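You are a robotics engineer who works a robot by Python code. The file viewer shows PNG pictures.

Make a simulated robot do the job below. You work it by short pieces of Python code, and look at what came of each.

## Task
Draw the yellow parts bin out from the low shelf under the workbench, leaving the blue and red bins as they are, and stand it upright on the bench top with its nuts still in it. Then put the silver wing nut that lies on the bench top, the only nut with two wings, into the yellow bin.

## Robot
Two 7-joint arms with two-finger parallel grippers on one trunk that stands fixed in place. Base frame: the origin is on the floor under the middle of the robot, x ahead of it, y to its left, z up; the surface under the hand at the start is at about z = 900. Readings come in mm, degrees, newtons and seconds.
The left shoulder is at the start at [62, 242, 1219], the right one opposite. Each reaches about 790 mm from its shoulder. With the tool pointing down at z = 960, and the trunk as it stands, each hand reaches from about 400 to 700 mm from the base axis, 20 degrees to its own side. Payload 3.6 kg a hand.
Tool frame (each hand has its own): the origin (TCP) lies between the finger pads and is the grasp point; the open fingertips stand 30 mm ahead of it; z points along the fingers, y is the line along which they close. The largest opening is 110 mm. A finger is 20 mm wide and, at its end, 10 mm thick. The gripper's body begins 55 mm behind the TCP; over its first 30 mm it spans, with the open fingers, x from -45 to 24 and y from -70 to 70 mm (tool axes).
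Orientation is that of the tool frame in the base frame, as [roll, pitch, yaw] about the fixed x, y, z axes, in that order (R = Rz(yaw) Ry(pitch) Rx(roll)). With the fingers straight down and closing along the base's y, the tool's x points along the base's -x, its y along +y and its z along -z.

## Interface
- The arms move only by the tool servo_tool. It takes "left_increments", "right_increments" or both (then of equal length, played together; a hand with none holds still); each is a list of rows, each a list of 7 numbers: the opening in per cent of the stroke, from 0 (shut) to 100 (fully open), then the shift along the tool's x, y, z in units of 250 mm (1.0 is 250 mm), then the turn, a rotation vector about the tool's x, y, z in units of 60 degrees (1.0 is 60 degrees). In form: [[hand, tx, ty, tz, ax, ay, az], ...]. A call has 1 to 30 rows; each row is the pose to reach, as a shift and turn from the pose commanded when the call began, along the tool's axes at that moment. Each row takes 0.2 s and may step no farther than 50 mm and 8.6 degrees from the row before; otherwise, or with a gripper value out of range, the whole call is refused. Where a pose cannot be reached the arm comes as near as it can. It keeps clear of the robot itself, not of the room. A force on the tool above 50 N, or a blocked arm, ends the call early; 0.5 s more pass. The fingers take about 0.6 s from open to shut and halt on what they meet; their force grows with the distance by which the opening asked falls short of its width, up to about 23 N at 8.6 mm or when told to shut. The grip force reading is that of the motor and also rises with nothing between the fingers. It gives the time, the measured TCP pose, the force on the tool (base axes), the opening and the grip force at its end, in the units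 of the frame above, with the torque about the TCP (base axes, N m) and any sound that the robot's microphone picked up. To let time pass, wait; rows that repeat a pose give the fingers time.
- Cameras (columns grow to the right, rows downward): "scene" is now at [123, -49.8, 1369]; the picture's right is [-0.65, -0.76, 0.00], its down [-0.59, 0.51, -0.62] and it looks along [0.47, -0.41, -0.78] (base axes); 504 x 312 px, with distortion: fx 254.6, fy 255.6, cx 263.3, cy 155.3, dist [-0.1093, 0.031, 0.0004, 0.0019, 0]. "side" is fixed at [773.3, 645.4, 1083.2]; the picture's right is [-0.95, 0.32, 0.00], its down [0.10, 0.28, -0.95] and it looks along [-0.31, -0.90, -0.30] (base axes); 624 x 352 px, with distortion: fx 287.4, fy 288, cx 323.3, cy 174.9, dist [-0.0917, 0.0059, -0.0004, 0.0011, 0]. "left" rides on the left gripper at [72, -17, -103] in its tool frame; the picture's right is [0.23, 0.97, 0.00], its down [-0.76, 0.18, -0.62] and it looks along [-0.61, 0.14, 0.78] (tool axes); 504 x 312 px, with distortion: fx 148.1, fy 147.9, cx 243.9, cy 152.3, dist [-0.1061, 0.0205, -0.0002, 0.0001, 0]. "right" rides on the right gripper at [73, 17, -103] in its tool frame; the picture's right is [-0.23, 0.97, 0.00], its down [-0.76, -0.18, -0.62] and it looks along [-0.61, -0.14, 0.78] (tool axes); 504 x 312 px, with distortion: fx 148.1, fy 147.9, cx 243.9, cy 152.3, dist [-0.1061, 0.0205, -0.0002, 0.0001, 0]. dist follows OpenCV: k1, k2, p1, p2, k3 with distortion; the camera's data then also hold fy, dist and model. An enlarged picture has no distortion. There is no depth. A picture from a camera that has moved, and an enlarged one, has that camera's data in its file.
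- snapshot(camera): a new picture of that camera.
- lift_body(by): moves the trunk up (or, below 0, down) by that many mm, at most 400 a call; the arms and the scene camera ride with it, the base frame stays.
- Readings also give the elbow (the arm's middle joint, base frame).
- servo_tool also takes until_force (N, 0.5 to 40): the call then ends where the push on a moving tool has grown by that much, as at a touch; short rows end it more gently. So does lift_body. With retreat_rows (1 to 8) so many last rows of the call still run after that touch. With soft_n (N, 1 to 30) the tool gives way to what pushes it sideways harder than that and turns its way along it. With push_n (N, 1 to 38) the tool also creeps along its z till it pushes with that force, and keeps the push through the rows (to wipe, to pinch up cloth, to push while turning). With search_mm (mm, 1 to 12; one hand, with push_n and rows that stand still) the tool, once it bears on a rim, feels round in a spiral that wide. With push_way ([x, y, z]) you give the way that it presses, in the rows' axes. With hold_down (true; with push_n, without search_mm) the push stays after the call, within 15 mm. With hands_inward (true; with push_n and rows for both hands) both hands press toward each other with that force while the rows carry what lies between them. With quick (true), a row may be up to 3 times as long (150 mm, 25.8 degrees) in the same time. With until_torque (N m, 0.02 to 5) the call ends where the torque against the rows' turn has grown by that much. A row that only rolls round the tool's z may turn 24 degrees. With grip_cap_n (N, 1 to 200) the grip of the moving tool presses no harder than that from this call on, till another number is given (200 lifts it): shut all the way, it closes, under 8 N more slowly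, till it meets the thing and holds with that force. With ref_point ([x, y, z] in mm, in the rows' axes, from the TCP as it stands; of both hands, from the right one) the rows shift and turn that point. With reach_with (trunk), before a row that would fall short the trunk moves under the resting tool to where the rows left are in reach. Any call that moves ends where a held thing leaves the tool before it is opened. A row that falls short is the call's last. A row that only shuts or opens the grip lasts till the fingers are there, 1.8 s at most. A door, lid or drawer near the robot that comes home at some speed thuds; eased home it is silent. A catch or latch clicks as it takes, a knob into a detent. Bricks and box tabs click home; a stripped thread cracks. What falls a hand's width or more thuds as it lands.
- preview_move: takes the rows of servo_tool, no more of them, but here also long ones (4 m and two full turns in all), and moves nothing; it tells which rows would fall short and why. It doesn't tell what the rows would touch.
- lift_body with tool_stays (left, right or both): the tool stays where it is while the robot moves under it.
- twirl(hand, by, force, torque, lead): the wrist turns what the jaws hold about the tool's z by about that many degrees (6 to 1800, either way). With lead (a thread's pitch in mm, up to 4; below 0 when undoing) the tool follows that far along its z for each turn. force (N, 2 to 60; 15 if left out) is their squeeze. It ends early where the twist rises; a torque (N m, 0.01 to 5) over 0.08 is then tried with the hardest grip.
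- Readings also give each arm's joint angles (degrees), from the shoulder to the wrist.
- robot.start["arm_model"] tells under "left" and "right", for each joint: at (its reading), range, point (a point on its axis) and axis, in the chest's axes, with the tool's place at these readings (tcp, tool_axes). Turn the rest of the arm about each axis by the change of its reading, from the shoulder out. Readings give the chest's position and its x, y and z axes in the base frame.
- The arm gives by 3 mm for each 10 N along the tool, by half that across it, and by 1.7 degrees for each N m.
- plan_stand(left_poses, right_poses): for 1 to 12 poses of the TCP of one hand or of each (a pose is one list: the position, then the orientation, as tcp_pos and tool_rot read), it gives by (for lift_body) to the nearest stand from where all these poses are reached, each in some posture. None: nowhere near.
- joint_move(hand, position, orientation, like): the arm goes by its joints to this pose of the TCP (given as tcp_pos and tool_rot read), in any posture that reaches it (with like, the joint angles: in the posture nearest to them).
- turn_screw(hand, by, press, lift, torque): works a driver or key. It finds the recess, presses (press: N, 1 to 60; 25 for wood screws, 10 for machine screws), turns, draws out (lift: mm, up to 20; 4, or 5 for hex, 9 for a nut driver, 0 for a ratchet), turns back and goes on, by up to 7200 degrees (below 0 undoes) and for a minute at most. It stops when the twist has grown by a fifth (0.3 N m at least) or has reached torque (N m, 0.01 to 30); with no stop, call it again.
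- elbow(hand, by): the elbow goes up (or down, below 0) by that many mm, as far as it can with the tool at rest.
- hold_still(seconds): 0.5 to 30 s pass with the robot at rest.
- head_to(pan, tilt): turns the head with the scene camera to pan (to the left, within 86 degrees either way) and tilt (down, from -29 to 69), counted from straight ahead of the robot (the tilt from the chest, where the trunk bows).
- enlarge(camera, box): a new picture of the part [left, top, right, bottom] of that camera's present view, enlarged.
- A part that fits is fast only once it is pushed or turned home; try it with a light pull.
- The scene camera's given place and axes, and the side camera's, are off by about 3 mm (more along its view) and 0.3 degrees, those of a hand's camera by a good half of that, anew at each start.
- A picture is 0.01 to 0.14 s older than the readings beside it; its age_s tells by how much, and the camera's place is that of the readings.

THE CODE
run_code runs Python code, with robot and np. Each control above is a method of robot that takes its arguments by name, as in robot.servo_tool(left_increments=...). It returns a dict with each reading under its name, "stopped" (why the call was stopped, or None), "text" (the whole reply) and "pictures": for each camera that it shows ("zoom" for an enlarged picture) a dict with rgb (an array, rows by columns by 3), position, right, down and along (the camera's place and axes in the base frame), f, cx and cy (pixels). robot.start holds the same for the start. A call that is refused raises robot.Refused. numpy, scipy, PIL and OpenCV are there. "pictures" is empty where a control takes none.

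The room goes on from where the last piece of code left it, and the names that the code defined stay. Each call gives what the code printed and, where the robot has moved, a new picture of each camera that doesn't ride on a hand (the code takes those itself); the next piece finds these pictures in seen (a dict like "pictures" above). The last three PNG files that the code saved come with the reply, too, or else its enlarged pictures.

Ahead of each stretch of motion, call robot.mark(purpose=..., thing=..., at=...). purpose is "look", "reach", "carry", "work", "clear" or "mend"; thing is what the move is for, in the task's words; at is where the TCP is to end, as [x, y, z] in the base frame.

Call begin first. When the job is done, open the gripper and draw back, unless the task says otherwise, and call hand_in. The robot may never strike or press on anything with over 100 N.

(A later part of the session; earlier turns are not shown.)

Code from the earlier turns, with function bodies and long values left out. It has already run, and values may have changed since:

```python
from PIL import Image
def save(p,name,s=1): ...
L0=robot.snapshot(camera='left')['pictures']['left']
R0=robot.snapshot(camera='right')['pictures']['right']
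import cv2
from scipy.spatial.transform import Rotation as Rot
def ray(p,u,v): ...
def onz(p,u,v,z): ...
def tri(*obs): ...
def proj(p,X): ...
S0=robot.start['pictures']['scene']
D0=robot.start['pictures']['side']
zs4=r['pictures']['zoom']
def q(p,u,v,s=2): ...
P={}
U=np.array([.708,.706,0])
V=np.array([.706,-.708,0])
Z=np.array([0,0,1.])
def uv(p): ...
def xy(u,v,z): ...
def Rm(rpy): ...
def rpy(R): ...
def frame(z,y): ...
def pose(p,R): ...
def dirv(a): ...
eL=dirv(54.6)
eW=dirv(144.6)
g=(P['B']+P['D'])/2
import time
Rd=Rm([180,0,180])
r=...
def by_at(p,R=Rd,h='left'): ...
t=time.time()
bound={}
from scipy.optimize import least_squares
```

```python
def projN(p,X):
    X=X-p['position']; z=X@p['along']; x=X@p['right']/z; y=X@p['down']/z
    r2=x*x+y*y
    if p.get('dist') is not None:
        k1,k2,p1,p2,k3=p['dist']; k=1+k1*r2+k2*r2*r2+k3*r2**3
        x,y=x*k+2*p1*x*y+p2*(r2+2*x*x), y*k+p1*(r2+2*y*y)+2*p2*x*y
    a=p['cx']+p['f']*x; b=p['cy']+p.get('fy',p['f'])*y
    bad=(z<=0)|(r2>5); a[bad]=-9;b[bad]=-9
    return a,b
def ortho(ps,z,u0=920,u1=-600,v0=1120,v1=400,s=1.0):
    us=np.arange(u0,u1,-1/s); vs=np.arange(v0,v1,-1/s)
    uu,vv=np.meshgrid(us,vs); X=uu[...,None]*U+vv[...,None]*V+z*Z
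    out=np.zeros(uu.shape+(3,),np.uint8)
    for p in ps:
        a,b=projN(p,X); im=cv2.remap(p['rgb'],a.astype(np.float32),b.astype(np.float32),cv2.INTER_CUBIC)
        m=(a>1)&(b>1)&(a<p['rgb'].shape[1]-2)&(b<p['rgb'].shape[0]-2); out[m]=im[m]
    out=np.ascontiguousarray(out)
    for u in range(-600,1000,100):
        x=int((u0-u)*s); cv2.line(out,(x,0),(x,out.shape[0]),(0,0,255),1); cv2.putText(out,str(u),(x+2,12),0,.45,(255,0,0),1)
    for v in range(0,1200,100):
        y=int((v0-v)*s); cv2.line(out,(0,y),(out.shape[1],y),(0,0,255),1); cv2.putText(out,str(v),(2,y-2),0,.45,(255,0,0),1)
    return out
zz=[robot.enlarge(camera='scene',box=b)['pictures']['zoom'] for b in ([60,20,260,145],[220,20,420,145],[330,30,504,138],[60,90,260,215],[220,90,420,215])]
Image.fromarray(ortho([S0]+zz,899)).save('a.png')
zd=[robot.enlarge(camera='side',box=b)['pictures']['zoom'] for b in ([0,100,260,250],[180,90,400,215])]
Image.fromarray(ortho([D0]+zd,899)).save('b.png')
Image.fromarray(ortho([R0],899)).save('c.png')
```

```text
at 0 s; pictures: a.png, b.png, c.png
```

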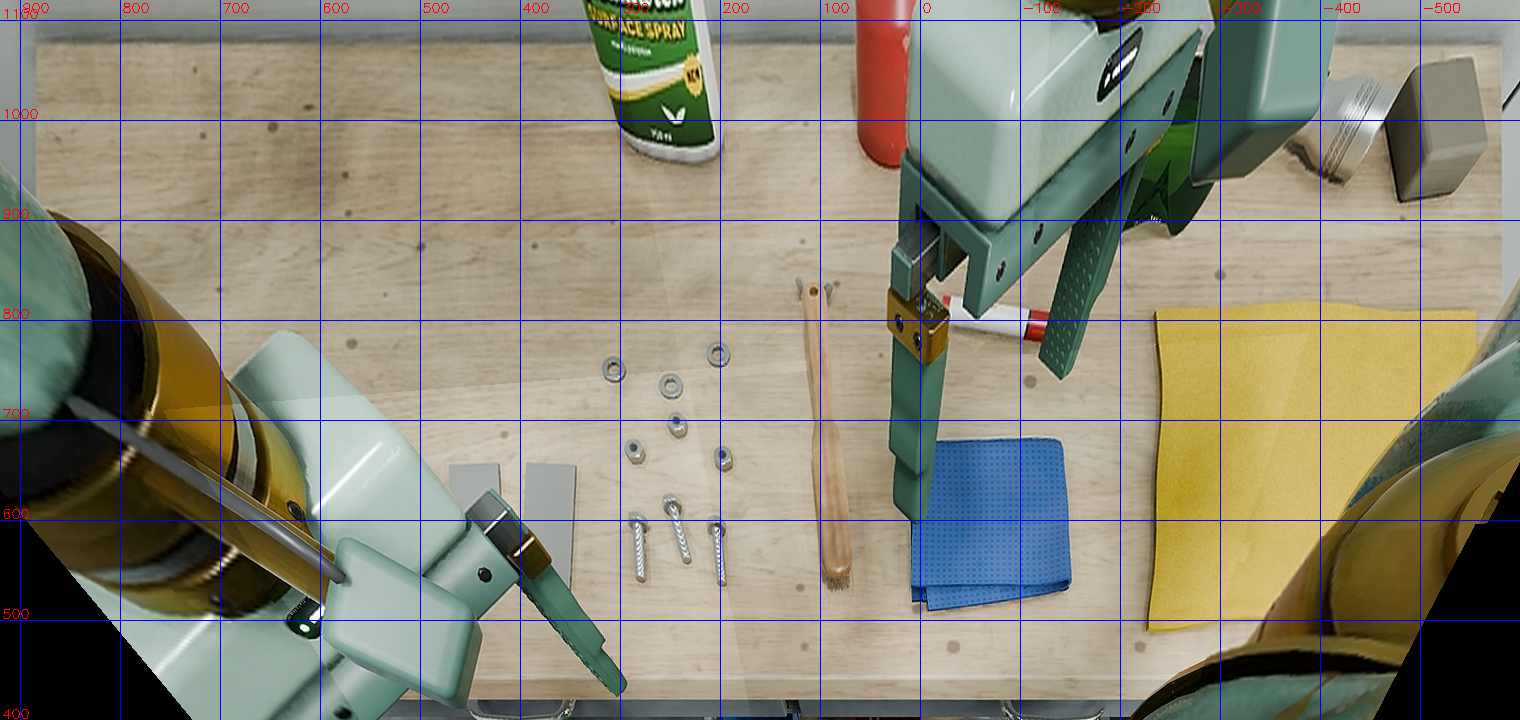

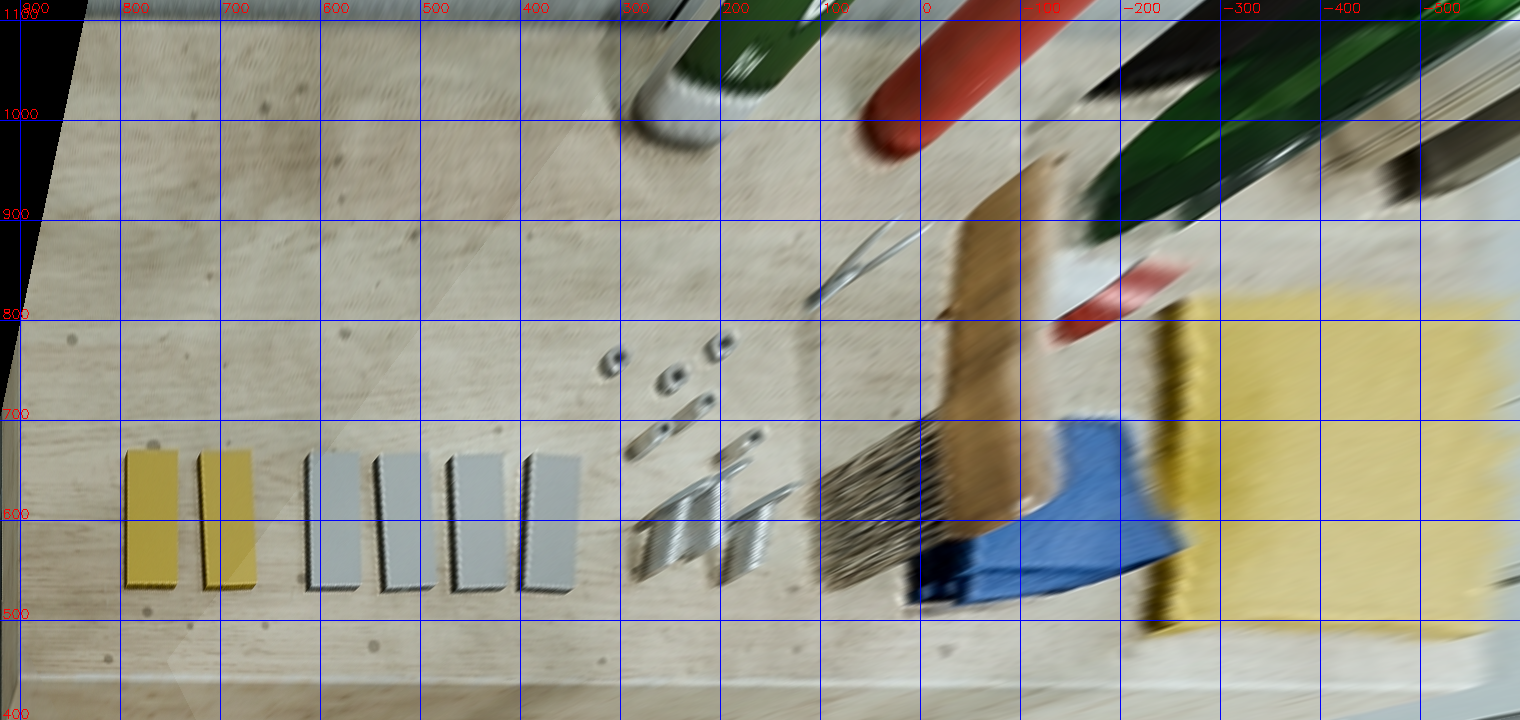

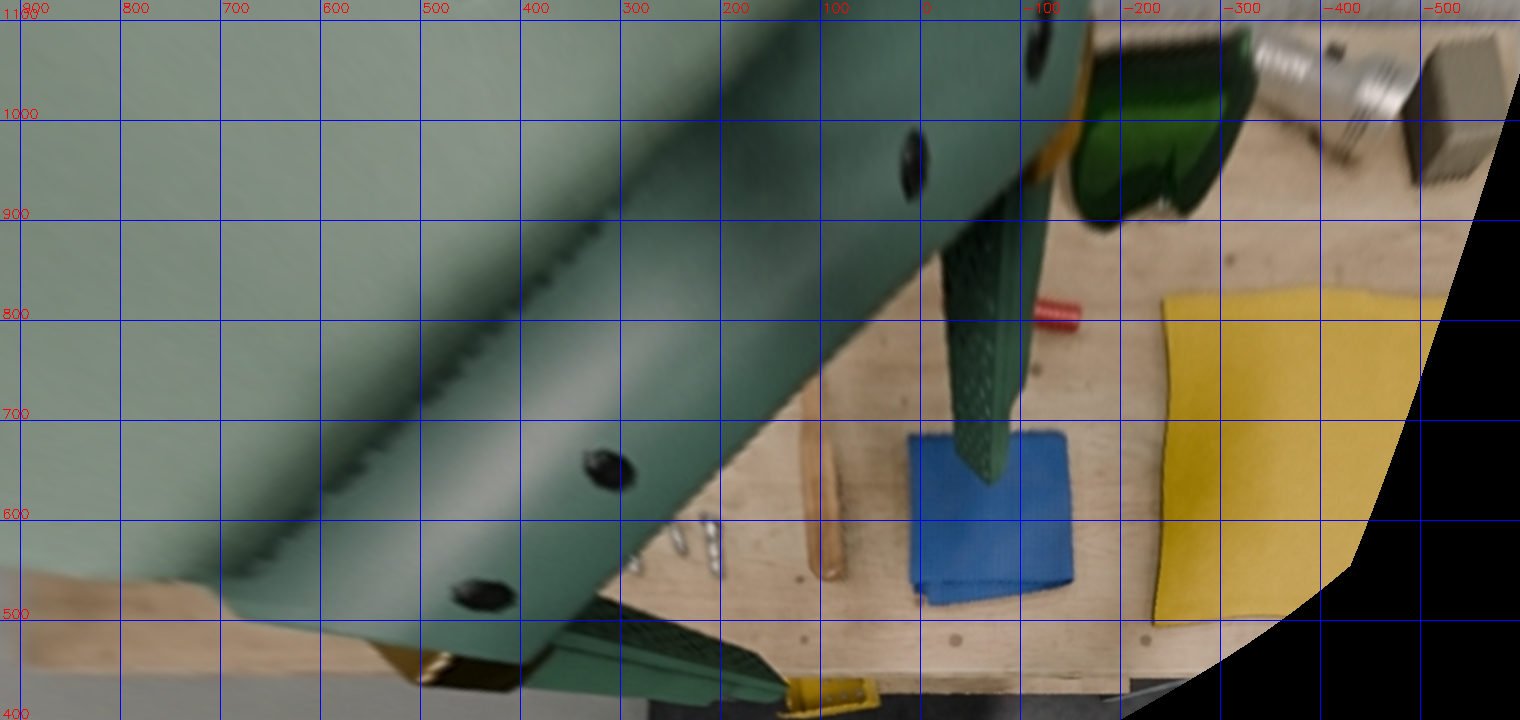

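```python
print('cart corner',tri(q(L0,605,178),q(D0,1415,545,2.5),q(R0,718,737-624)))
zc=tri(q(L0,605,178),q(D0,1415,545,2.5))[0][2]
for a in [(785,345),(770,90),(1005,65),(1005,305)]: print(a,onz(*q(L0,*a),zc))
r=robot.enlarge(camera='side',box=[270,272,340,312]); zd5=r['pictures']['zoom']; save(zd5,'a.png',2)
r=robot.enlarge(camera='left',box=[185,68,235,108]); zl5=r['pictures']['zoom']; save(zl5,'b.png',2)
r=robot.enlarge(camera='side',box=[320,0,470,90]); zd6=r['pictures']['zoom']; save(zd6,'c.png',2)
print(zd5['f'],zl5['f'],zs4['f'])
```

```text
cart corner (array([294.8, 196.2, 769.7]), [62.3, 210.7, 171.0])
(785, 345) [557.3 725.7 831.4]
(770, 90) [188.3 306.5 831.4]
(1005, 65) [122.8 539.6 831.4]
(1005, 305) [ 362.1 1054.7  831.4]
2371.5 1049.1 1295.6
at 0 s; pictures: a.png, b.png, c.png
```

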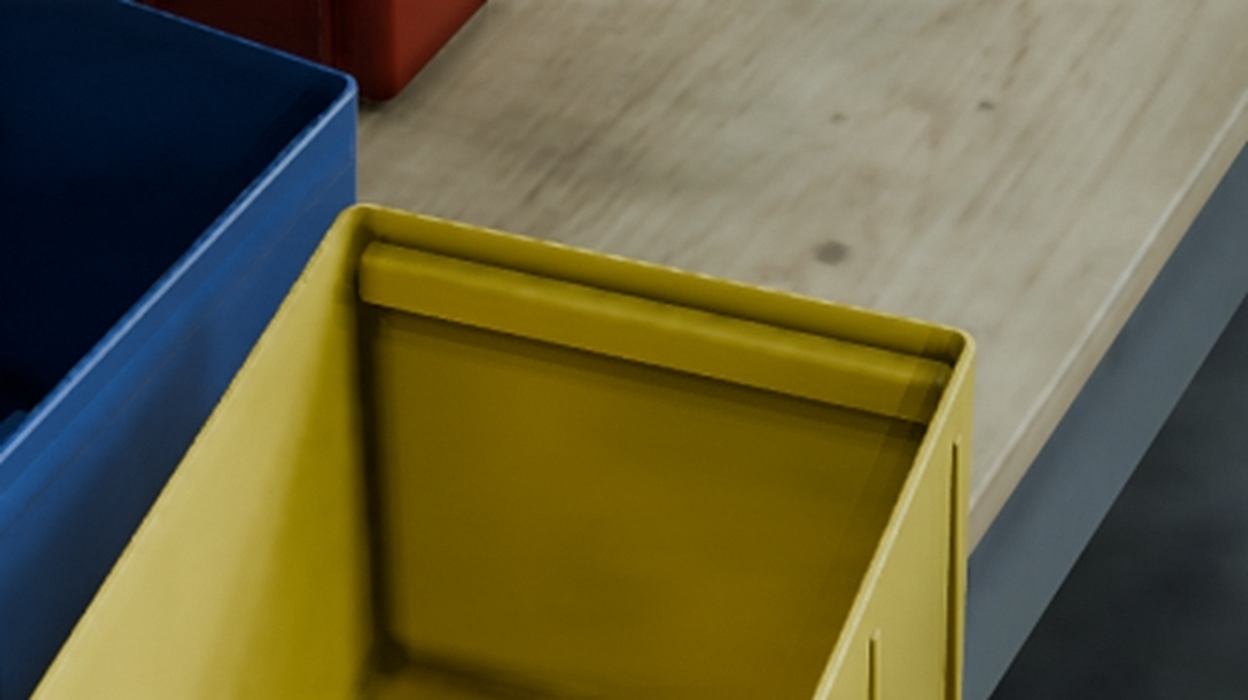

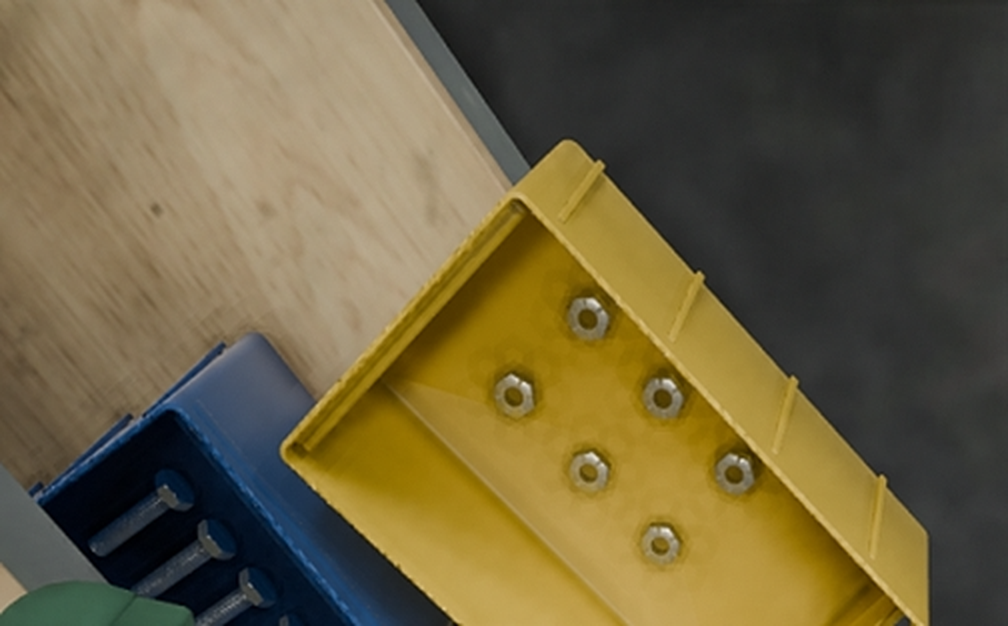

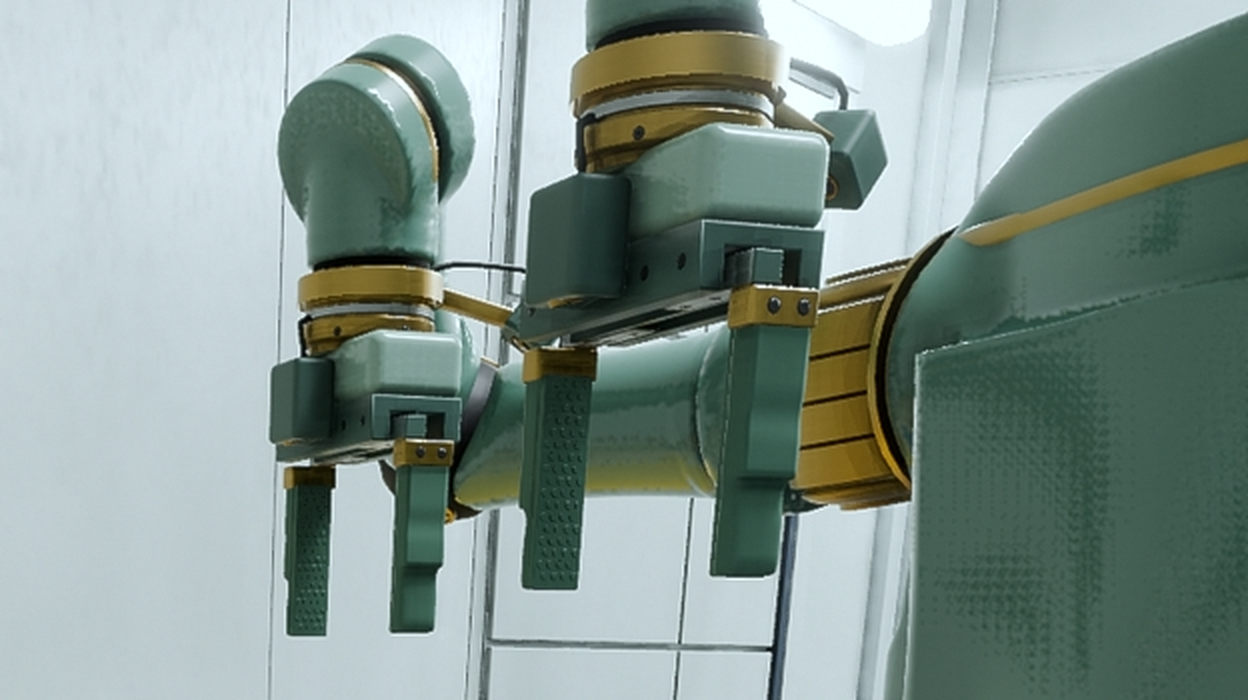

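```python
print('cart c1',tri(q(L0,605,178),q(R0,718,737-624)))
print('cart c2',tri(q(L0,770,90),q(D0,1415,545,2.5)))
c1=tri(q(L0,605,178),q(R0,718,737-624))[0]
for a in [(785,345),(770,90),(1005,65),(1005,305)]: print(a,onz(*q(L0,*a),c1[2]))
print(onz(*q(D0,1415,545,2.5),c1[2]),onz(*q(D0,1560,790,2.5),c1[2]),onz(*q(D0,1560,565,2.5),c1[2]))
AM=robot.start['arm_model']
def fk_chest(h,qd):
    m=AM[h]; R=np.eye(3); t=np.zeros(3); pts=[];axs=[]
    for i in range(7):
        p=np.array(m['point'][i]); a=np.array(m['axis'][i]); a=a/np.linalg.norm(a)
        pts.append(R@p+t); axs.append(R@a)
        Ri=Rot.from_rotvec(a*np.radians(qd[i]-m['at'][i])).as_matrix()
        t=R@(p-Ri@p)+t; R=R@Ri
    return R@np.array(m['tcp'])+t, R@np.array(m['tool_axes']).T, np.array(pts), np.array(axs)
def fk(h,qd,ch):
    c,A=ch; p,R,pts,axs=fk_chest(h,qd)
    return c+A@p, A@R, c+pts@A.T, axs@A.T
def chest(r): return np.array(r['chest position']),np.array(r['chest axes']).T
ch0=chest(robot.start)
for h in ('left','right'):
    p,R,pts,_=fk(h,robot.start[h+'_joint angles'],ch0); print(p,rpy(R)); print(pts)
    print(fk_chest(h,np.zeros(7))[2],fk_chest(h,np.zeros(7))[0],np.round(fk_chest(h,np.zeros(7))[3],2).tolist())
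```

```text
cart c1 (array([479.8, 502.2,  22. ]), [3.7, 3.7])
cart c2 (array([173.6, 331.6, 829.9]), [21.9, 21.9])
(785, 345) [1105.4 2200.5   22. ]
(770, 90) [ 16.  963.1  22. ]
(1005, 65) [-177.6 1651.2   22. ]
(1005, 305) [ 529.  3172.1   22. ]
[-1928.1  -683.3    22. ] [-993.   207.3   22. ] [-2272.2  -364.2    22. ]
[ 347.3  -12.4 1144.5] [-180.     0.1  180. ]
[[  61.9  173.8 1219. ]
 [  61.9  241.8 1219. ]
 [ 142.2  260.4 1263.4]
 [ 336.2  275.1 1366.7]
 [ 357.3  180.8 1365.3]
 [ 347.2  -12.4 1334.4]
 [ 347.2  -12.4 1279.4]]
[[  19.5  173.9    0.2]
 [  19.5  241.9    0.2]
 [  19.6  242.   -93.4]
 [  48.9  241.9 -311.8]
 [  19.8  241.9 -403.9]
 [  19.9  241.9 -599.9]
 [  19.9  241.9 -654.8]] [  20.   241.9 -789.8] [[0.0, -1.0, 0.0], [1.0, 0.0, 0.0], [-0.0, 0.0, 1.0], [-0.0, -1.0, 0.0], [-0.0, 0.0, 1.0], [-0.0, -0.87, 0.5], [-0.0, 0.0, 1.0]]
[ 304.2 -328.7 1132.1] [-179.9    0.  -179.8]
[[  61.9 -173.6 1219. ]
 [  61.9 -241.6 1219. ]
 [  77.8 -333.7 1215.5]
 [ 141.2 -544.8 1219.9]
 [ 208.6 -487.  1258.3]
 [ 304.3 -328.5 1322.1]
 [ 304.3 -328.6 1267.1]]
[[  19.5 -173.5    0.2]
 [  19.6 -241.5    0.2]
 [  19.6 -241.6  -93.3]
 [  48.8 -241.7 -311.8]
 [  19.7 -241.6 -404. ]
 [  19.8 -241.6 -599.8]
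 [  19.7 -241.7 -654.8]] [  19.7 -241.6 -789.8] [[0.0, -1.0, 0.0], [-1.0, -0.0, -0.0], [0.0, -0.0, -1.0], [0.0, -1.0, 0.0], [0.0, -0.0, -1.0], [0.0, -0.87, -0.5], [0.0, -0.0, -1.0]]
at 0 s; pictures: none, as the robot has not moved
```

```python
t=time.time()
def far(o,d,test,lo=400,hi=1300,n=9):
    R=frame(d,[0,1,0])
    for i in range(n):
        m=(lo+hi)/2
        if test(by_at(o+m*d,R)): lo=m
        else: hi=m
    return o+lo*d
for lev,zc in ((0,1219),(-100,1119),(-200,1019),(-300,919)):
    pts=[]
    for ang in (-15,-35,-55,-75):
        d=np.array([np.cos(np.radians(ang)),0,np.sin(np.radians(ang))])
        pts.append(far(np.array([100,242,zc]),d,lambda b:b>=lev,500,1000,8))
    b=np.array(pts)
    s=least_squares(lambda c:np.hypot(b[:,0]-c[0],b[:,2]-c[1])-c[2],[200,zc,790]); print(lev,s.x,s.fun,b[:,[0,2]].round().tolist(),time.time()-t)
```

```text
0 [  65.1 1218.9  674.1] [ 0.3 -0.7  0.7 -0.3] [[719.0, 1053.0], [628.0, 849.0], [475.0, 683.0], [272.0, 578.0]] 4.02228307723999
-100 [ 102.9 1110.4  666.8] [ 0.1 -0.3  0.3 -0.1] [[749.0, 945.0], [652.0, 733.0], [488.0, 565.0], [275.0, 466.0]] 8.080833196640015
-200 [ 134.6 1018.8  681.3] [ 0.2 -0.5  0.5 -0.2] [[790.0, 834.0], [681.0, 612.0], [502.0, 445.0], [278.0, 353.0]] 12.050205707550049
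-300 [185.6 913.3 761.8] [-0.   0.1 -0.1  0. ] [[917.0, 700.0], [783.0, 441.0], [566.0, 253.0], [303.0, 161.0]] 16.10485029220581
at 0 s; pictures: scene, side
```

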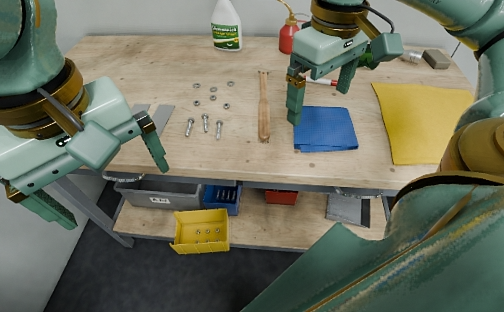

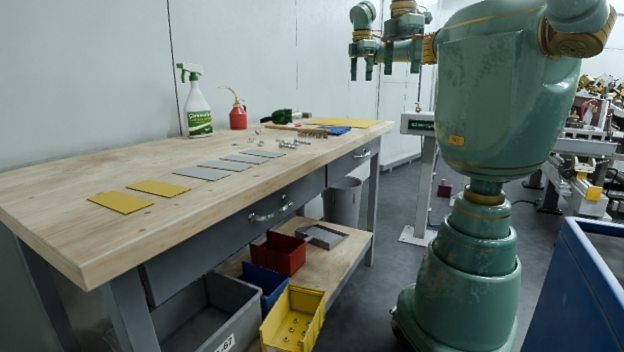

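```python
last=robot.start
def cur(h,r=None):
    r=r or last
    return np.array(r[h+'_tcp_pos'],float),Rm(r[h+'_tool_rot'])
def row(p0,R0_,p,R,g):
    return [float(g)]+[float(a) for a in R0_.T@(np.array(p)-p0)/250]+[float(a) for a in Rot.from_matrix(R0_.T@R).as_rotvec(degrees=True)/60]
p0,Rr0=cur('right')
for x in (630,645,655,665,680):
    r=robot.preview_move(right_increments=[row(p0,Rr0,[x,-242,1030],Rd,100)]); print(x,r['text'])
print({k:v for k,v in r.items() if k!='pictures'})
```

```text
630 every row is in reach
645 every row is in reach
655 every row is in reach
665 every row is in reach
680 right hand would fall short: row 1 (row 1: the arm is stretched; short by 14.0 mm and 0.0 degrees; the last pose is in reach with the trunk moved by -50.0 mm; with reach_with the robot looks for a place from which the rows are in reach)
{'stopped': None, 'text': 'right hand would fall short: row 1 (row 1: the arm is stretched; short by 14.0 mm and 0.0 degrees; the last pose is in reach with the trunk moved by -50.0 mm; with reach_with the robot looks for a place from which the rows are in reach)', 'right hand would fall short': 'row 1 (row 1: the arm is stretched; short by 14.0 mm and 0.0 degrees; the last pose is in reach with the trunk moved by -50.0 mm; with reach_with the robot looks for a place from which the rows are in reach)'}
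at 0 s; pictures: scene, side
```

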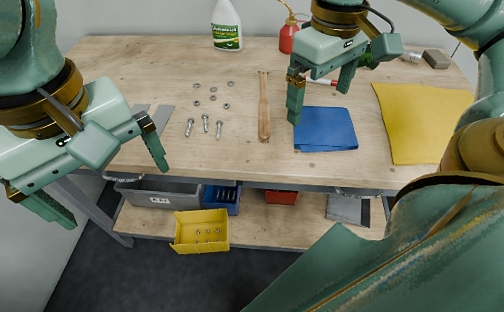

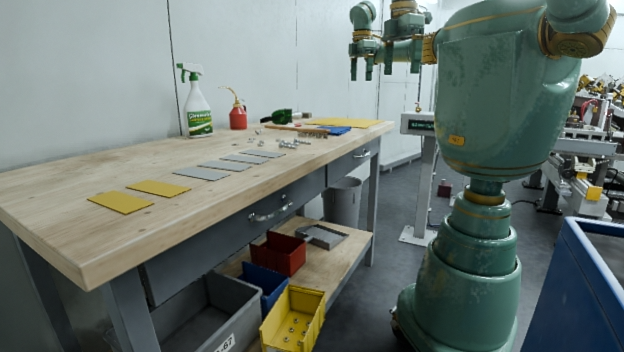

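```python
def chest_guess(by):
    sx=np.interp(by,[-335,-300,-200,-100,0],[205,185,137,100,62]); s=(sx-19.5)/359; a=np.arcsin(s)
    A=Rot.from_euler('y',a).as_matrix(); return np.array([359*s,0,1221.1+by]),A
def shoulder(by): c,A=chest_guess(by); return c+A@np.array([19.5,-241.5,0])
def boxpts(x,y,z,st=8):
    g=[np.linspace(a,b,max(2,int((b-a)/st)+2)) for a,b in (x,y,z)]
    G=np.stack(np.meshgrid(*g,indexing='ij'),-1); m=np.zeros(G.shape[:3],bool)
    m[[0,-1]]=1;m[:,[0,-1]]=1;m[:,:,[0,-1]]=1
    return G[m]
def grip_pts(gap,fingers=True,st=8):
    h=gap/2; L=[]
    for s in (1,-1):
        yy=lambda a,b: tuple(sorted((s*a,s*b)))
        if fingers: L+= [boxpts((-10,10),yy(h,h+10),(8,30),st),boxpts((-10,10),yy(h,h+17),(-42,8),st)]
        L.append(boxpts((-14,14),yy(h-2,h+22),(-55,-42),st))
    L+=[boxpts((-22,24),(-70,70),(-80,-55),st),boxpts((-45,-20),(-32,32),(-108,-55),st),boxpts((-25,25),(-64,64),(-112,-80),st)]
    th=np.linspace(0,2*np.pi,30); L+=[np.column_stack([43*np.cos(th),43*np.sin(th),np.full(30,z)]) for z in range(-230,-105,10)]
    Rc=np.array([[-.23,.97,0],[-.76,-.18,-.62],[-.61,-.14,.78]]).T
    L.append(boxpts((-21,21),(-21,21),(-26,0),st)@Rc.T+[73,17,-103])
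    L.append(np.array([[40,10,-135]])+np.linspace(0,1,8)[:,None]*np.array([[35,7,17]])+[0,0,6])
    return np.vstack(L)
def sdbox(X,lo,hi):
    c=(np.array(lo)+hi)/2; e=(np.array(hi)-lo)/2; d=np.abs(X-c)-e
    return np.linalg.norm(np.maximum(d,0),axis=-1)+np.minimum(d.max(-1),0)
def bin_dist(X,o,yaw):
    # o: bottom middle of back wall; local x along length
    Xl=(X-o)@Rot.from_euler('z',yaw,degrees=True).as_matrix()
    return np.min([sdbox(Xl,(0,-72.5,0),(8,72.5,125)),sdbox(Xl,(0,-72.5,0),(233,-70,125)),sdbox(Xl,(0,70,0),(233,72.5,125)),sdbox(Xl,(228,-72.5,0),(233,72.5,70)),sdbox(Xl,(0,-72,0),(233,72,3))],axis=0)
from scipy.optimize import minimize, differential_evolution
GP=grip_pts(50,st=12)
def best_release(o,yaw,by,reach=590,seed=0):
    sh=shoulder(by); Rb=Rot.from_euler('z',yaw,degrees=True).as_matrix()
    def mk(x):
        R=Rb@Rot.from_euler('xy',[x[3],x[4]],degrees=True).as_matrix()@Rot.from_euler('z',x[5],degrees=True).as_matrix()@frame(-Z,[1,0,0])
        tip=o+Rb@np.array([x[0],x[1],x[2]]); return tip-R[:,2]*30,R
    def cost(x):
        p,R=mk(x); d=bin_dist(GP@R.T+p,o,yaw).min(); w=np.linalg.norm(p-190*R[:,2]-sh)
        return x[2]+10*max(0,7-d)+5*max(0,w-reach)
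    s=differential_evolution(cost,[(25,200),(-50,50),(15,140),(-60,20),(-60,20),(-180,180)],seed=seed,maxiter=60,popsize=14,tol=1e-3,polish=False)
    return s.x,s.fun
t=time.time()
for name,(u,v,yw) in {'e':(338,755,45),'f':(195,865,45)}.items():
    o=xy(u,v,899)
    for by in (-200,-240):
        w=o+Z*105+190*(Z*np.cos(np.radians(35))+dirv(yw+90)*np.sin(np.radians(35)))
        print(name,by,'place reach',np.linalg.norm(w-shoulder(by)).round(),best_release(o,yw,by),time.time()-t)
```

```text
e -200 place reach 578.0 (array([ 54.7,  48.5,  20.3, -45.4,  -6.3, 171.5]), np.float64(78.72936746122767)) 6.128045558929443
e -240 place reach 572.0 (array([111.8,  46.1,  16.8, -58.8, -34.3,  89.8]), np.float64(79.59760696466878)) 11.804243087768555
f -200 place reach 577.0 (array([128.2, -29.6,  76.7, -37.6, -32.1,  13.1]), np.float64(76.67153042024833)) 17.288464784622192
f -240 place reach 571.0 (array([130.1,  48.1,  15.4, -51.9, -35.7, -49.1]), np.float64(81.11716061419872)) 23.01054883003235
at 0 s; pictures: none, as the robot has not moved
```

```python
def jac(h,qd,ch):
    p,R,pts,axs=fk(h,qd,ch)
    return p,R,pts,np.vstack([np.cross(axs,p-pts).T/300,axs.T])
def ik_step(h,qd,ch,pt,Rt,n=30,bias=None):
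    qd=np.array(qd,float); rg=np.array(AM[h]['range'])
    for i in range(n):
        p,R,pts,J=jac(h,qd,ch)
        e=np.r_[(pt-p)/300,Rot.from_matrix(Rt@R.T).as_rotvec()]
        if np.linalg.norm(e)<1e-4: break
        dq=J.T@np.linalg.solve(J@J.T+1e-4*np.eye(6),e); dq*=min(1,.2/np.abs(dq).max())
        qd=np.clip(qd+np.degrees(dq),rg[:,0],rg[:,1])
    return qd,np.linalg.norm(e)
def touv(X): X=np.atleast_2d(X); return np.column_stack([X@U,X@V,X[:,2]])
def bench_dist(X):
    Y=touv(X)
    return np.min([sdbox(Y,(-590,438,855),(900,1080,900)),sdbox(Y,(-520,497,738),(830,1050,860)),sdbox(Y,(410,452,775),(555,500,805)),sdbox(Y,(-245,452,775),(-100,500,805))],axis=0)
def arm_clear(h,qd,ch):
    p,R,pts,_=fk(h,qd,ch); s=np.linspace(0,1,15)[:,None]
    up=pts[1]+s*(pts[3]-pts[1]); fo=pts[3]+s*(pts[5]-pts[3])
    return round(bench_dist(up).min()-60),round(bench_dist(fo).min()-55),round(bench_dist(GP@R.T+p).min())
def selfmotion(h,qd,ch,sgn,n=200,step=2):
    p0,R0_,_,_=fk(h,qd,ch); out=[]; prev=None; rg=np.array(AM[h]['range'])
    for i in range(n):
        J=jac(h,qd,ch)[3]; nv=np.linalg.svd(J)[2][-1]
        if prev is None:
            e0=fk(h,qd,ch)[2][3]; e1=fk(h,qd+nv*.1,ch)[2][3]; nv=nv*np.sign((e1-e0)[2])*sgn
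        elif nv@prev<0: nv=-nv
        prev=nv; qn=qd+nv*step
        if (qn<rg[:,0]).any() or (qn>rg[:,1]).any(): break
        qd,e=ik_step(h,qn,ch,p0,R0_); out.append(qd)
    return out
from scipy.spatial.transform import Slerp
TILT=35
def graspR(yawL,t=TILT):
    t=np.radians(t); return frame(-Z*np.cos(t)-dirv(yawL+90)*np.sin(t),dirv(yawL))
Rg=graspR(54.6)
pg=(P['A']+P['B'])/2+3.5*eL; pg[2]=345
print(pg,uv(pg),rpy(Rg))
def bez(pts,n):
    pts=[np.array(p,float) for p in pts]; ts=np.linspace(0,1,400); from math import comb
    k=len(pts)-1; C=sum(comb(k,i)*(ts**i*(1-ts)**(k-i))[:,None]*pts[i] for i in range(k+1))
    L=np.r_[0,np.cumsum(np.linalg.norm(np.diff(C,axis=0),axis=1))]
    s=np.linspace(0,1,n+1)[1:]; s=0.5*s+0.5*(3*s*s-2*s**3)
    return np.column_stack([np.interp(s*L[-1],L,C[:,i]) for i in range(3)]),s
def path(p0,R0_,ctrl,R1,n):
    C,s=bez([p0]+list(ctrl),n); sl=Slerp([0,1],Rot.from_matrix([R0_,R1]))
    return [(C[i],sl(s[i]).as_matrix()) for i in range(n)]
pa=path(p0,Rr0,[xy(150,330,1100),xy(210,350,950),xy(220,380,770)],Rg,14)
qd=np.array(robot.start['right_joint angles'])
for p,R in pa:
    qd,e=ik_step('right',qd,ch0,p,R); print(uv(p),qd.round(),uv(fk('right',qd,ch0)[2][3]),arm_clear('right',qd,ch0))
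print('self motion')
for qq in selfmotion('right',qd,ch0,-1)[::8]: print(qq.round(),uv(fk('right',qq,ch0)[2][3]),fk('right',qq,ch0)[2][3],arm_clear('right',qq,ch0))
print('down')
q1=qd.copy()
for by in np.linspace(0,-250,6):
    ch=chest_guess(by); q1,e=ik_step('right',q1,ch,pa[-1][0]+Z*by,Rg); print(by,q1.round(),uv(fk('right',q1,ch)[2][3]),arm_clear('right',q1,ch))
```

```text
[ 551.4 -209.7  345. ] [242.4 537.8 345. ] [180.   35.  144.6]
[   0.8  437.9 1127.7] [  85.   76.  -53.  138.  160. -140.  119.] [-265.   495.9 1216.1] (256, 261, 198)
[  23.   422.9 1121.2] [  86.   70.  -56.  140.  157. -139.  127.] [-236.5  508.2 1212.2] (252, 257, 191)
[  49.5  406.2 1110.6] [  88.   63.  -59.  141.  152. -138.  136.] [-199.6  519.3 1207.6] (248, 253, 181)
[  78.7  389.6 1094.4] [  88.   55.  -64.  142.  146. -138.  145.] [-157.5  526.  1200.5] (241, 246, 167)
[ 108.7  375.1 1071.3] [  87.   48.  -70.  141.  138. -139.  153.] [-115.5  526.3 1188.1] (228, 233, 148)
[ 136.9  364.5 1041.2] [  83.   41.  -75.  138.  129. -140.  160.] [ -80.1  520.4 1167.9] (208, 213, 123)
[ 161.1  358.5 1005.3] [  79.   36.  -79.  135.  119. -141.  165.] [ -55.7  509.5 1139.9] (180, 185, 94)
[180.3 357.  966. ] [  72.   32.  -82.  130.  108. -143.  167.] [ -43.1  494.8 1106.1] (146, 151, 65)
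[194.6 358.8 925.8] [  65.   29.  -82.  125.   96. -142.  166.] [ -40.6  476.8 1070.4] (110, 115, 47)
[204.8 362.5 886.8] [  58.   27.  -82.  119.   84. -139.  162.] [ -43.7  457.8 1039.6] (80, 85, 43)
[211.6 367.3 850.4] [  54.   25.  -83.  113.   72. -133.  158.] [ -45.9  442.8 1019.8] (60, 65, 46)
[216.  372.1 818. ] [  51.   23.  -86.  107.   63. -127.  157.] [ -45.   432.2 1008.7] (49, 53, 50)
[218.5 376.4 790.8] [  50.   22.  -88.  101.   56. -122.  156.] [ -42.2  423.9 1001.5] (42, 46, 48)
[219.9 379.9 770. ] [  49.   20.  -90.   96.   52. -118.  156.] [-39.  417.2 996.5] (39, 41, 50)
self motion
[  48.   20.  -88.   96.   51. -118.  156.] [-41.3 414.7 993.3] [ 263.6 -322.9  993.3] (36, 39, 50)
[  41.   19.  -78.   96.   45. -120.  148.] [-58.3 392.2 969.9] [ 235.7 -318.9  969.9] (24, 29, 50)
[  33.   17.  -69.   96.   37. -120.  141.] [-71.4 365.9 950.1] [ 207.8 -309.5  950.1] (28, 33, 50)
[  27.   15.  -61.   96.   29. -118.  133.] [-80.5 336.9 934.1] [ 180.9 -295.5  934.1] (47, 52, 50)
[  21.   11.  -53.   96.   21. -116.  124.] [-85.9 306.  922. ] [ 155.3 -277.4  922. ] (74, 79, 50)
[  16.    6.  -45.   96.   13. -112.  115.] [-87.6 274.  913.7] [ 131.4 -255.9  913.7] (105, 110, 50)
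[  11.    1.  -39.   96.    5. -108.  107.] [-85.7 241.2 909.4] [ 109.6 -231.4  909.4] (137, 113, 50)
[   7.   -4.  -32.   96.   -3. -102.   98.] [-80.2 208.5 909.1] [  90.4 -204.3  909.1] (170, 112, 50)
[  4. -10. -26.  96. -11. -96.  89.] [-71.1 176.3 913. ] [  74.1 -175.1  913. ] (201, 112, 50)
[  1. -16. -20.  96. -19. -90.  81.] [-58.5 145.6 921. ] [  61.4 -144.5  921. ] (230, 112, 50)
down
0.0 [  49.   20.  -90.   96.   52. -118.  156.] [-38.9 417.2 996.6] (39, 41, 50)
-50.0 [  50.   21.  -89.  100.   52. -122.  159.] [-36.1 425.7 937.5] (-21, -16, 76)
-100.0 [  50.   22.  -88.  103.   51. -126.  161.] [-33.5 433.1 878.3] (-55, -50, 105)
-150.0 [  50.   22.  -87.  106.   51. -129.  163.] [-31.2 439.  819.2] (-38, -19, 116)
-200.0 [  50.   23.  -86.  108.   51. -133.  165.] [-29.2 443.8 760.2] (-10, -2, 143)
-250.0 [  50.   23.  -85.  111.   50. -137.  168.] [-27.2 448.4 698.9] (2, 7, 171)
at 0 s; pictures: none, as the robot has not moved
```

```python
qs=np.array(robot.start['right_joint angles'])
for tgt in (xy(220,380,770),xy(220,330,800),xy(200,330,900)):
    qt,e=ik_step('right',[21,11,-53,96,21,-116,124],ch0,tgt,Rg,100); print('target',uv(tgt),qt.round(),e)
    for s in np.linspace(0,1,11):
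        qq=qs+s*(qt-qs); p,R,pts,_=fk('right',qq,ch0); print('  ',uv(p),'el',uv(pts[3]),arm_clear('right',qq,ch0),'tz',np.round(R[:,2]*100))
```

```text
target [219.9 379.9 770. ] [  21.   11.  -53.   96.   21. -116.  124.] 6.767441175650367e-05
   [ -16.7  447.5 1132.1] el [-284.6  485.4 1219.9] (260, 265, 202) tz [   0.   -0. -100.]
   [  22.5  474.  1104.8] el [-252.7  501.  1199.6] (240, 245, 173) tz [   6.   -3. -100.]
   [  60.7  494.  1071.8] el [-221.6  509.8 1172.7] (213, 218, 139) tz [ 12.  -6. -99.]
   [  96.5  506.8 1034. ] el [-192.5  510.9 1140.6] (181, 186, 101) tz [ 18.  -8. -98.]
   [128.7 511.8 992.7] el [-166.2  504.  1105.1] (145, 150, 60) tz [ 23. -11. -97.]
   [156.2 508.8 949.5] el [-143.5  488.7 1067.9] (108, 113, 17) tz [ 28. -14. -95.]
   [178.7 497.7 906.2] el [-124.6  465.4 1030.9] (71, 76, -22) tz [ 32. -17. -93.]
   [195.8 478.6 864.6] el [-109.7  434.5  996.2] (36, 41, -21) tz [ 36. -21. -91.]
   [207.9 452.  826.9] el [-98.7 396.8 965.5] (17, 22, -16) tz [ 40. -25. -88.]
   [215.6 418.8 794.8] el [-90.9 353.6 940.3] (34, 39, 3) tz [ 43. -29. -85.]
   [219.9 379.9 770. ] el [-85.9 306.2 922. ] (74, 79, 50) tz [ 47. -33. -82.]
target [219.9 329.9 800. ] [  16.    5.  -53.  103.   20. -127.  127.] 1.150495465587524e-07
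   [ -16.7  447.5 1132.1] el [-284.6  485.4 1219.9] (260, 265, 202) tz [   0.   -0. -100.]
   [  23.   472.5 1102. ] el [-250.   502.  1197.7] (238, 243, 170) tz [   7.   -5. -100.]
   [  62.   489.2 1066.9] el [-216.5  510.6 1167.9] (208, 213, 133) tz [ 13.  -8. -99.]
   [  98.8  497.  1027.8] el [-185.4  510.1 1132.4] (172, 177, 94) tz [ 19. -11. -98.]
   [131.9 495.7 986.6] el [-157.9  500.1 1093.3] (133, 138, 52) tz [ 25. -13. -96.]
   [160.2 485.5 944.9] el [-134.6  480.4 1053. ] (93, 98, 11) tz [ 30. -15. -94.]
   [182.9 466.8 905. ] el [-115.9  451.5 1014. ] (54, 59, -21) tz [ 35. -18. -92.]
   [199.9 440.5 868.7] el [-101.8  414.2  978.6] (22, 27, -22) tz [ 39. -21. -90.]
   [211.3 408.  838. ] el [-91.9 369.7 948.8] (24, 29, 12) tz [ 42. -24. -87.]
   [217.6 370.5 814.7] el [-85.4 319.8 926.6] (61, 66, 51) tz [ 45. -29. -85.]
   [219.9 329.9 800. ] el [-81.4 266.3 913.2] (112, 117, 97) tz [ 47. -33. -82.]
target [199.9 329.9 900. ] [  11.   -3.  -44.  121.   25. -150.  122.] 8.17980495439514e-08
   [ -16.7  447.5 1132.1] el [-284.6  485.4 1219.9] (260, 265, 202) tz [   0.   -0. -100.]
   [  23.3  468.2 1102.5] el [-246.4  503.4 1195.8] (236, 241, 169) tz [  9.  -7. -99.]
   [  64.2  478.8 1071.2] el [-209.5  511.7 1162.8] (203, 208, 136) tz [ 18. -11. -98.]
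   [ 103.8  479.2 1039.5] el [-175.6  509.2 1123.6] (164, 169, 103) tz [ 27. -12. -96.]
   [ 139.7  470.6 1008.8] el [-146.   495.3 1080.7] (121, 126, 73) tz [ 35. -12. -93.]
   [169.8 454.7 980.5] el [-121.6  470.1 1037.4] (77, 82, 46) tz [ 42. -12. -90.]
   [192.6 433.4 955.7] el [-102.5  434.4  996.8] (37, 42, 27) tz [ 47. -12. -87.]
   [207.2 409.  935. ] el [-88.7 389.5 961.6] (18, 23, 7) tz [ 51. -14. -85.]
   [213.1 382.9 918.7] el [-79.2 337.3 934.5] (46, 51, 17) tz [ 52. -19. -83.]
   [210.5 356.3 906.9] el [-73.2 280.3 917.2] (99, 104, 47) tz [ 51. -25. -82.]
   [199.9 329.9 900. ] el [-69.1 221.  911. ] (157, 162, 77) tz [ 47. -33. -82.]
at 0 s; pictures: none, as the robot has not moved
```

```python
def mkrows(h,pth,g,base=None):
    p0,R0_=base if base is not None else cur(h)
    gs=g if np.ndim(g) else [g]*len(pth)
    rows=[row(p0,R0_,p,R,gg) for (p,R),gg in zip(pth,gs)]
    a=np.vstack([np.zeros(7),rows]); st=np.linalg.norm(np.diff(a[:,1:4],axis=0),axis=1).max()*250; rt=np.linalg.norm(np.diff(a[:,4:],axis=0),axis=1).max()*60
    print(h,'rows',len(rows),'max step %.1f mm %.1f deg'%(st,rt))
    return rows
pr0,Rr0=cur('right'); pl0,Rl0=cur('left')
n=15
pr1=xy(215,350,790)
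pa=path(pr0,Rr0,[xy(110,340,1100),xy(200,330,950),pr1],Rg,n)
pl1=np.array([400,250,1080.])
pb=path(pl0,Rl0,[[380,120,1130],pl1],Rl0,10); pb+= [pb[-1]]*(n-10)
qd=np.array(robot.start['right_joint angles']); ql=np.array(robot.start['left_joint angles'])
for (p,R),(pl,Rl) in zip(pa,pb):
    qd,e=ik_step('right',qd,ch0,p,R); ql,e=ik_step('left',ql,ch0,pl,Rl)
    print(uv(p),arm_clear('right',qd,ch0),'| L',pl,'el uv',uv(fk('left',ql,ch0)[2][3]),'gap',np.linalg.norm(p-pl).round())
for by in (-125,-250):
    ql,e=ik_step('left',ql,chest_guess(by),pl1+Z*by,Rl0); print(ql.round(),uv(fk('left',ql,chest_guess(by))[2][3]),e)
rr=mkrows('right',pa,np.linspace(100,45,n)); rl=mkrows('left',pb,100)
print(robot.preview_move(left_increments=rl,right_increments=rr)['text'])
```

```text
[  -2.5  438.3 1127.5] (257, 262, 197) | L [ 352.6    4.7 1142. ] el uv [ 443.4   30.4 1363.4] gap 320.0
[  15.2  424.  1120.9] (253, 258, 191) | L [ 358.    28.1 1138.8] el uv [ 457.8   12.2 1358.5] gap 322.0
[  36.3  408.2 1110.6] (248, 253, 181) | L [ 364.2   56.3 1134.2] el uv [ 473.4  -10.7 1351.4] gap 325.0
[  59.8  392.2 1095.8] (241, 246, 168) | L [ 370.8   87.6 1128.2] el uv [ 488.3  -37.2 1341.8] gap 329.0
[  84.3  377.3 1076.1] (231, 236, 152) | L [ 377.3  120.3 1120.7] el uv [ 500.9  -65.9 1330.2] gap 335.0
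[ 108.7  364.5 1051.4] (217, 222, 132) | L [ 383.5  152.9 1112.2] el uv [ 510.2  -94.9 1317.3] gap 343.0
[ 131.7  354.6 1022.6] (198, 203, 110) | L [ 389.1  183.6 1103.1] el uv [ 516.  -122.1 1304.2] gap 354.0
[152.3 347.6 990.7] (174, 179, 88) | L [ 393.8  211.  1094.2] el uv [ 518.6 -145.8 1292.2] gap 367.0
[169.9 343.5 957.1] (154, 159, 71) | L [ 397.4  233.7 1086.1] el uv [ 519.1 -164.6 1282.3] gap 381.0
[184.3 341.8 923.1] (133, 138, 63) | L [ 400.  250. 1080.] el uv [ 518.6 -177.6 1275.2] gap 395.0
[195.4 341.9 890.1] (107, 111, 64) | L [ 400.  250. 1080.] el uv [ 518.6 -177.6 1275.2] gap 402.0
[203.7 343.3 859.2] (86, 89, 65) | L [ 400.  250. 1080.] el uv [ 518.6 -177.6 1275.2] gap 413.0
[209.3 345.4 831.5] (72, 74, 75) | L [ 400.  250. 1080.] el uv [ 518.6 -177.6 1275.2] gap 427.0
[212.9 347.8 808.2] (62, 64, 77) | L [ 400.  250. 1080.] el uv [ 518.6 -177.6 1275.2] gap 440.0
[214.9 349.9 790. ] (57, 58, 77) | L [ 400.  250. 1080.] el uv [ 518.6 -177.6 1275.2] gap 451.0
[ 124.   63. -101.  132.  136. -109.  103.] [ 547.4 -170.1 1142.8] 1.0457657706804616e-07
[ 133.   68.  -97.  143.  139. -111.  111.] [ 577.  -158.6 1009.6] 3.3203209917067405e-07
right rows 15 max step 38.6 mm 4.1 deg
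left rows 15 max step 34.2 mm 0.0 deg
every row is in reach
at 0 s; pictures: scene, side
```

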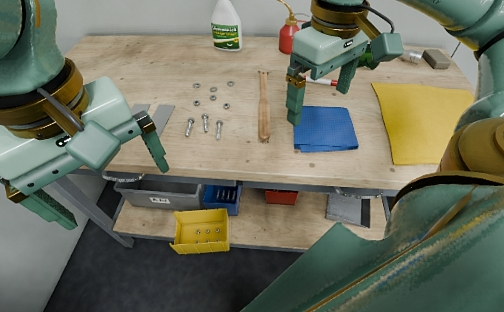

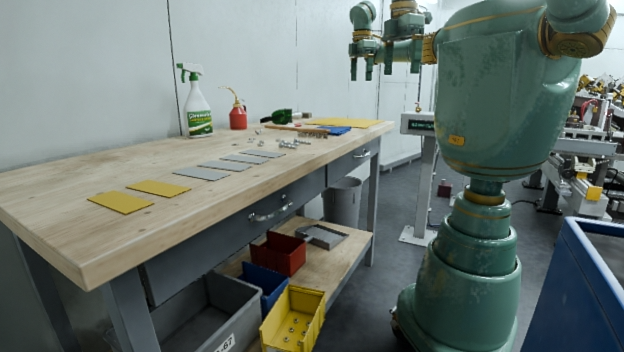

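```python
pl1=np.array([405,225,1045.])
pb=path(pl0,Rl0,[[380,120,1120],pl1],Rl0,12); pb+= [pb[-1]]*(n-12)
rl=mkrows('left',pb,100)
def show(r):
    global last
    last=r
    print('stopped',r['stopped'],'t',r['time_s'])
    for k,v in r.items():
        if k not in('text','pictures','stopped','time_s'): print(' ',k,v)
    print('  R tcp uv',uv(r['right_tcp_pos']),'elbow uv',uv(r['right_elbow']),' L elbow uv',uv(r['left_elbow']))
    if 'chest position' in r: print('  clear',arm_clear('right',r['right_joint angles'],chest(r)))
robot.mark(purpose='reach',thing='yellow parts bin',at=[float(a) for a in pg])
show(robot.servo_tool(left_increments=rl,right_increments=rr))
```

```text
left rows 15 max step 27.5 mm 0.0 deg
stopped None t 4.4
  left_tcp_pos [405.4, 224.3, 1045.4]
  left_tool_rot [179.9, 0.0, 180.0]
  left_force [0.3, 1.0, -1.1]
  left_torque [-0.01, -0.01, -0.03]
  left_finger_gap 109.9
  left_gripper_force 0.0
  left_joint angles [112.0, 53.5, -105.1, 121.9, 126.9, -99.8, 97.5]
  left_elbow [265.8, 475.2, 1266.7]
  right_tcp_pos [399.7, -96.0, 790.4]
  right_tool_rot [-179.9, 35.1, 145.0]
  right_force [-0.1, 0.4, 0.4]
  right_torque [-0.03, 0.02, 0.0]
  right_finger_gap 49.8
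  right_gripper_force 0.1
  right_joint angles [44.9, 18.8, -85.3, 102.1, 54.9, -129.9, 161.1]
  right_elbow [249.3, -310.1, 979.1]
  left joints allow a turn about the tool's z of [310.0, -90.0]
  right joints allow a turn about the tool's z of [60.0, -360.0]
  trunk travel left (down, up) [-335.0, 428.0]
  chest position [42.5, 0.2, 1221.2]
  chest axes [[0.993, 0.0, -0.1184], [0.0, 1.0, -0.0001], [0.1184, 0.0001, 0.993]]
  head pan, tilt [-40.7, 51.6]
  R tcp uv [215.2 350.2 790.4] elbow uv [-42.4 395.6 979.1]  L elbow uv [ 523.7 -148.8 1266.7]
  clear (29, 34, 79)
at 4 s; pictures: scene, side
```

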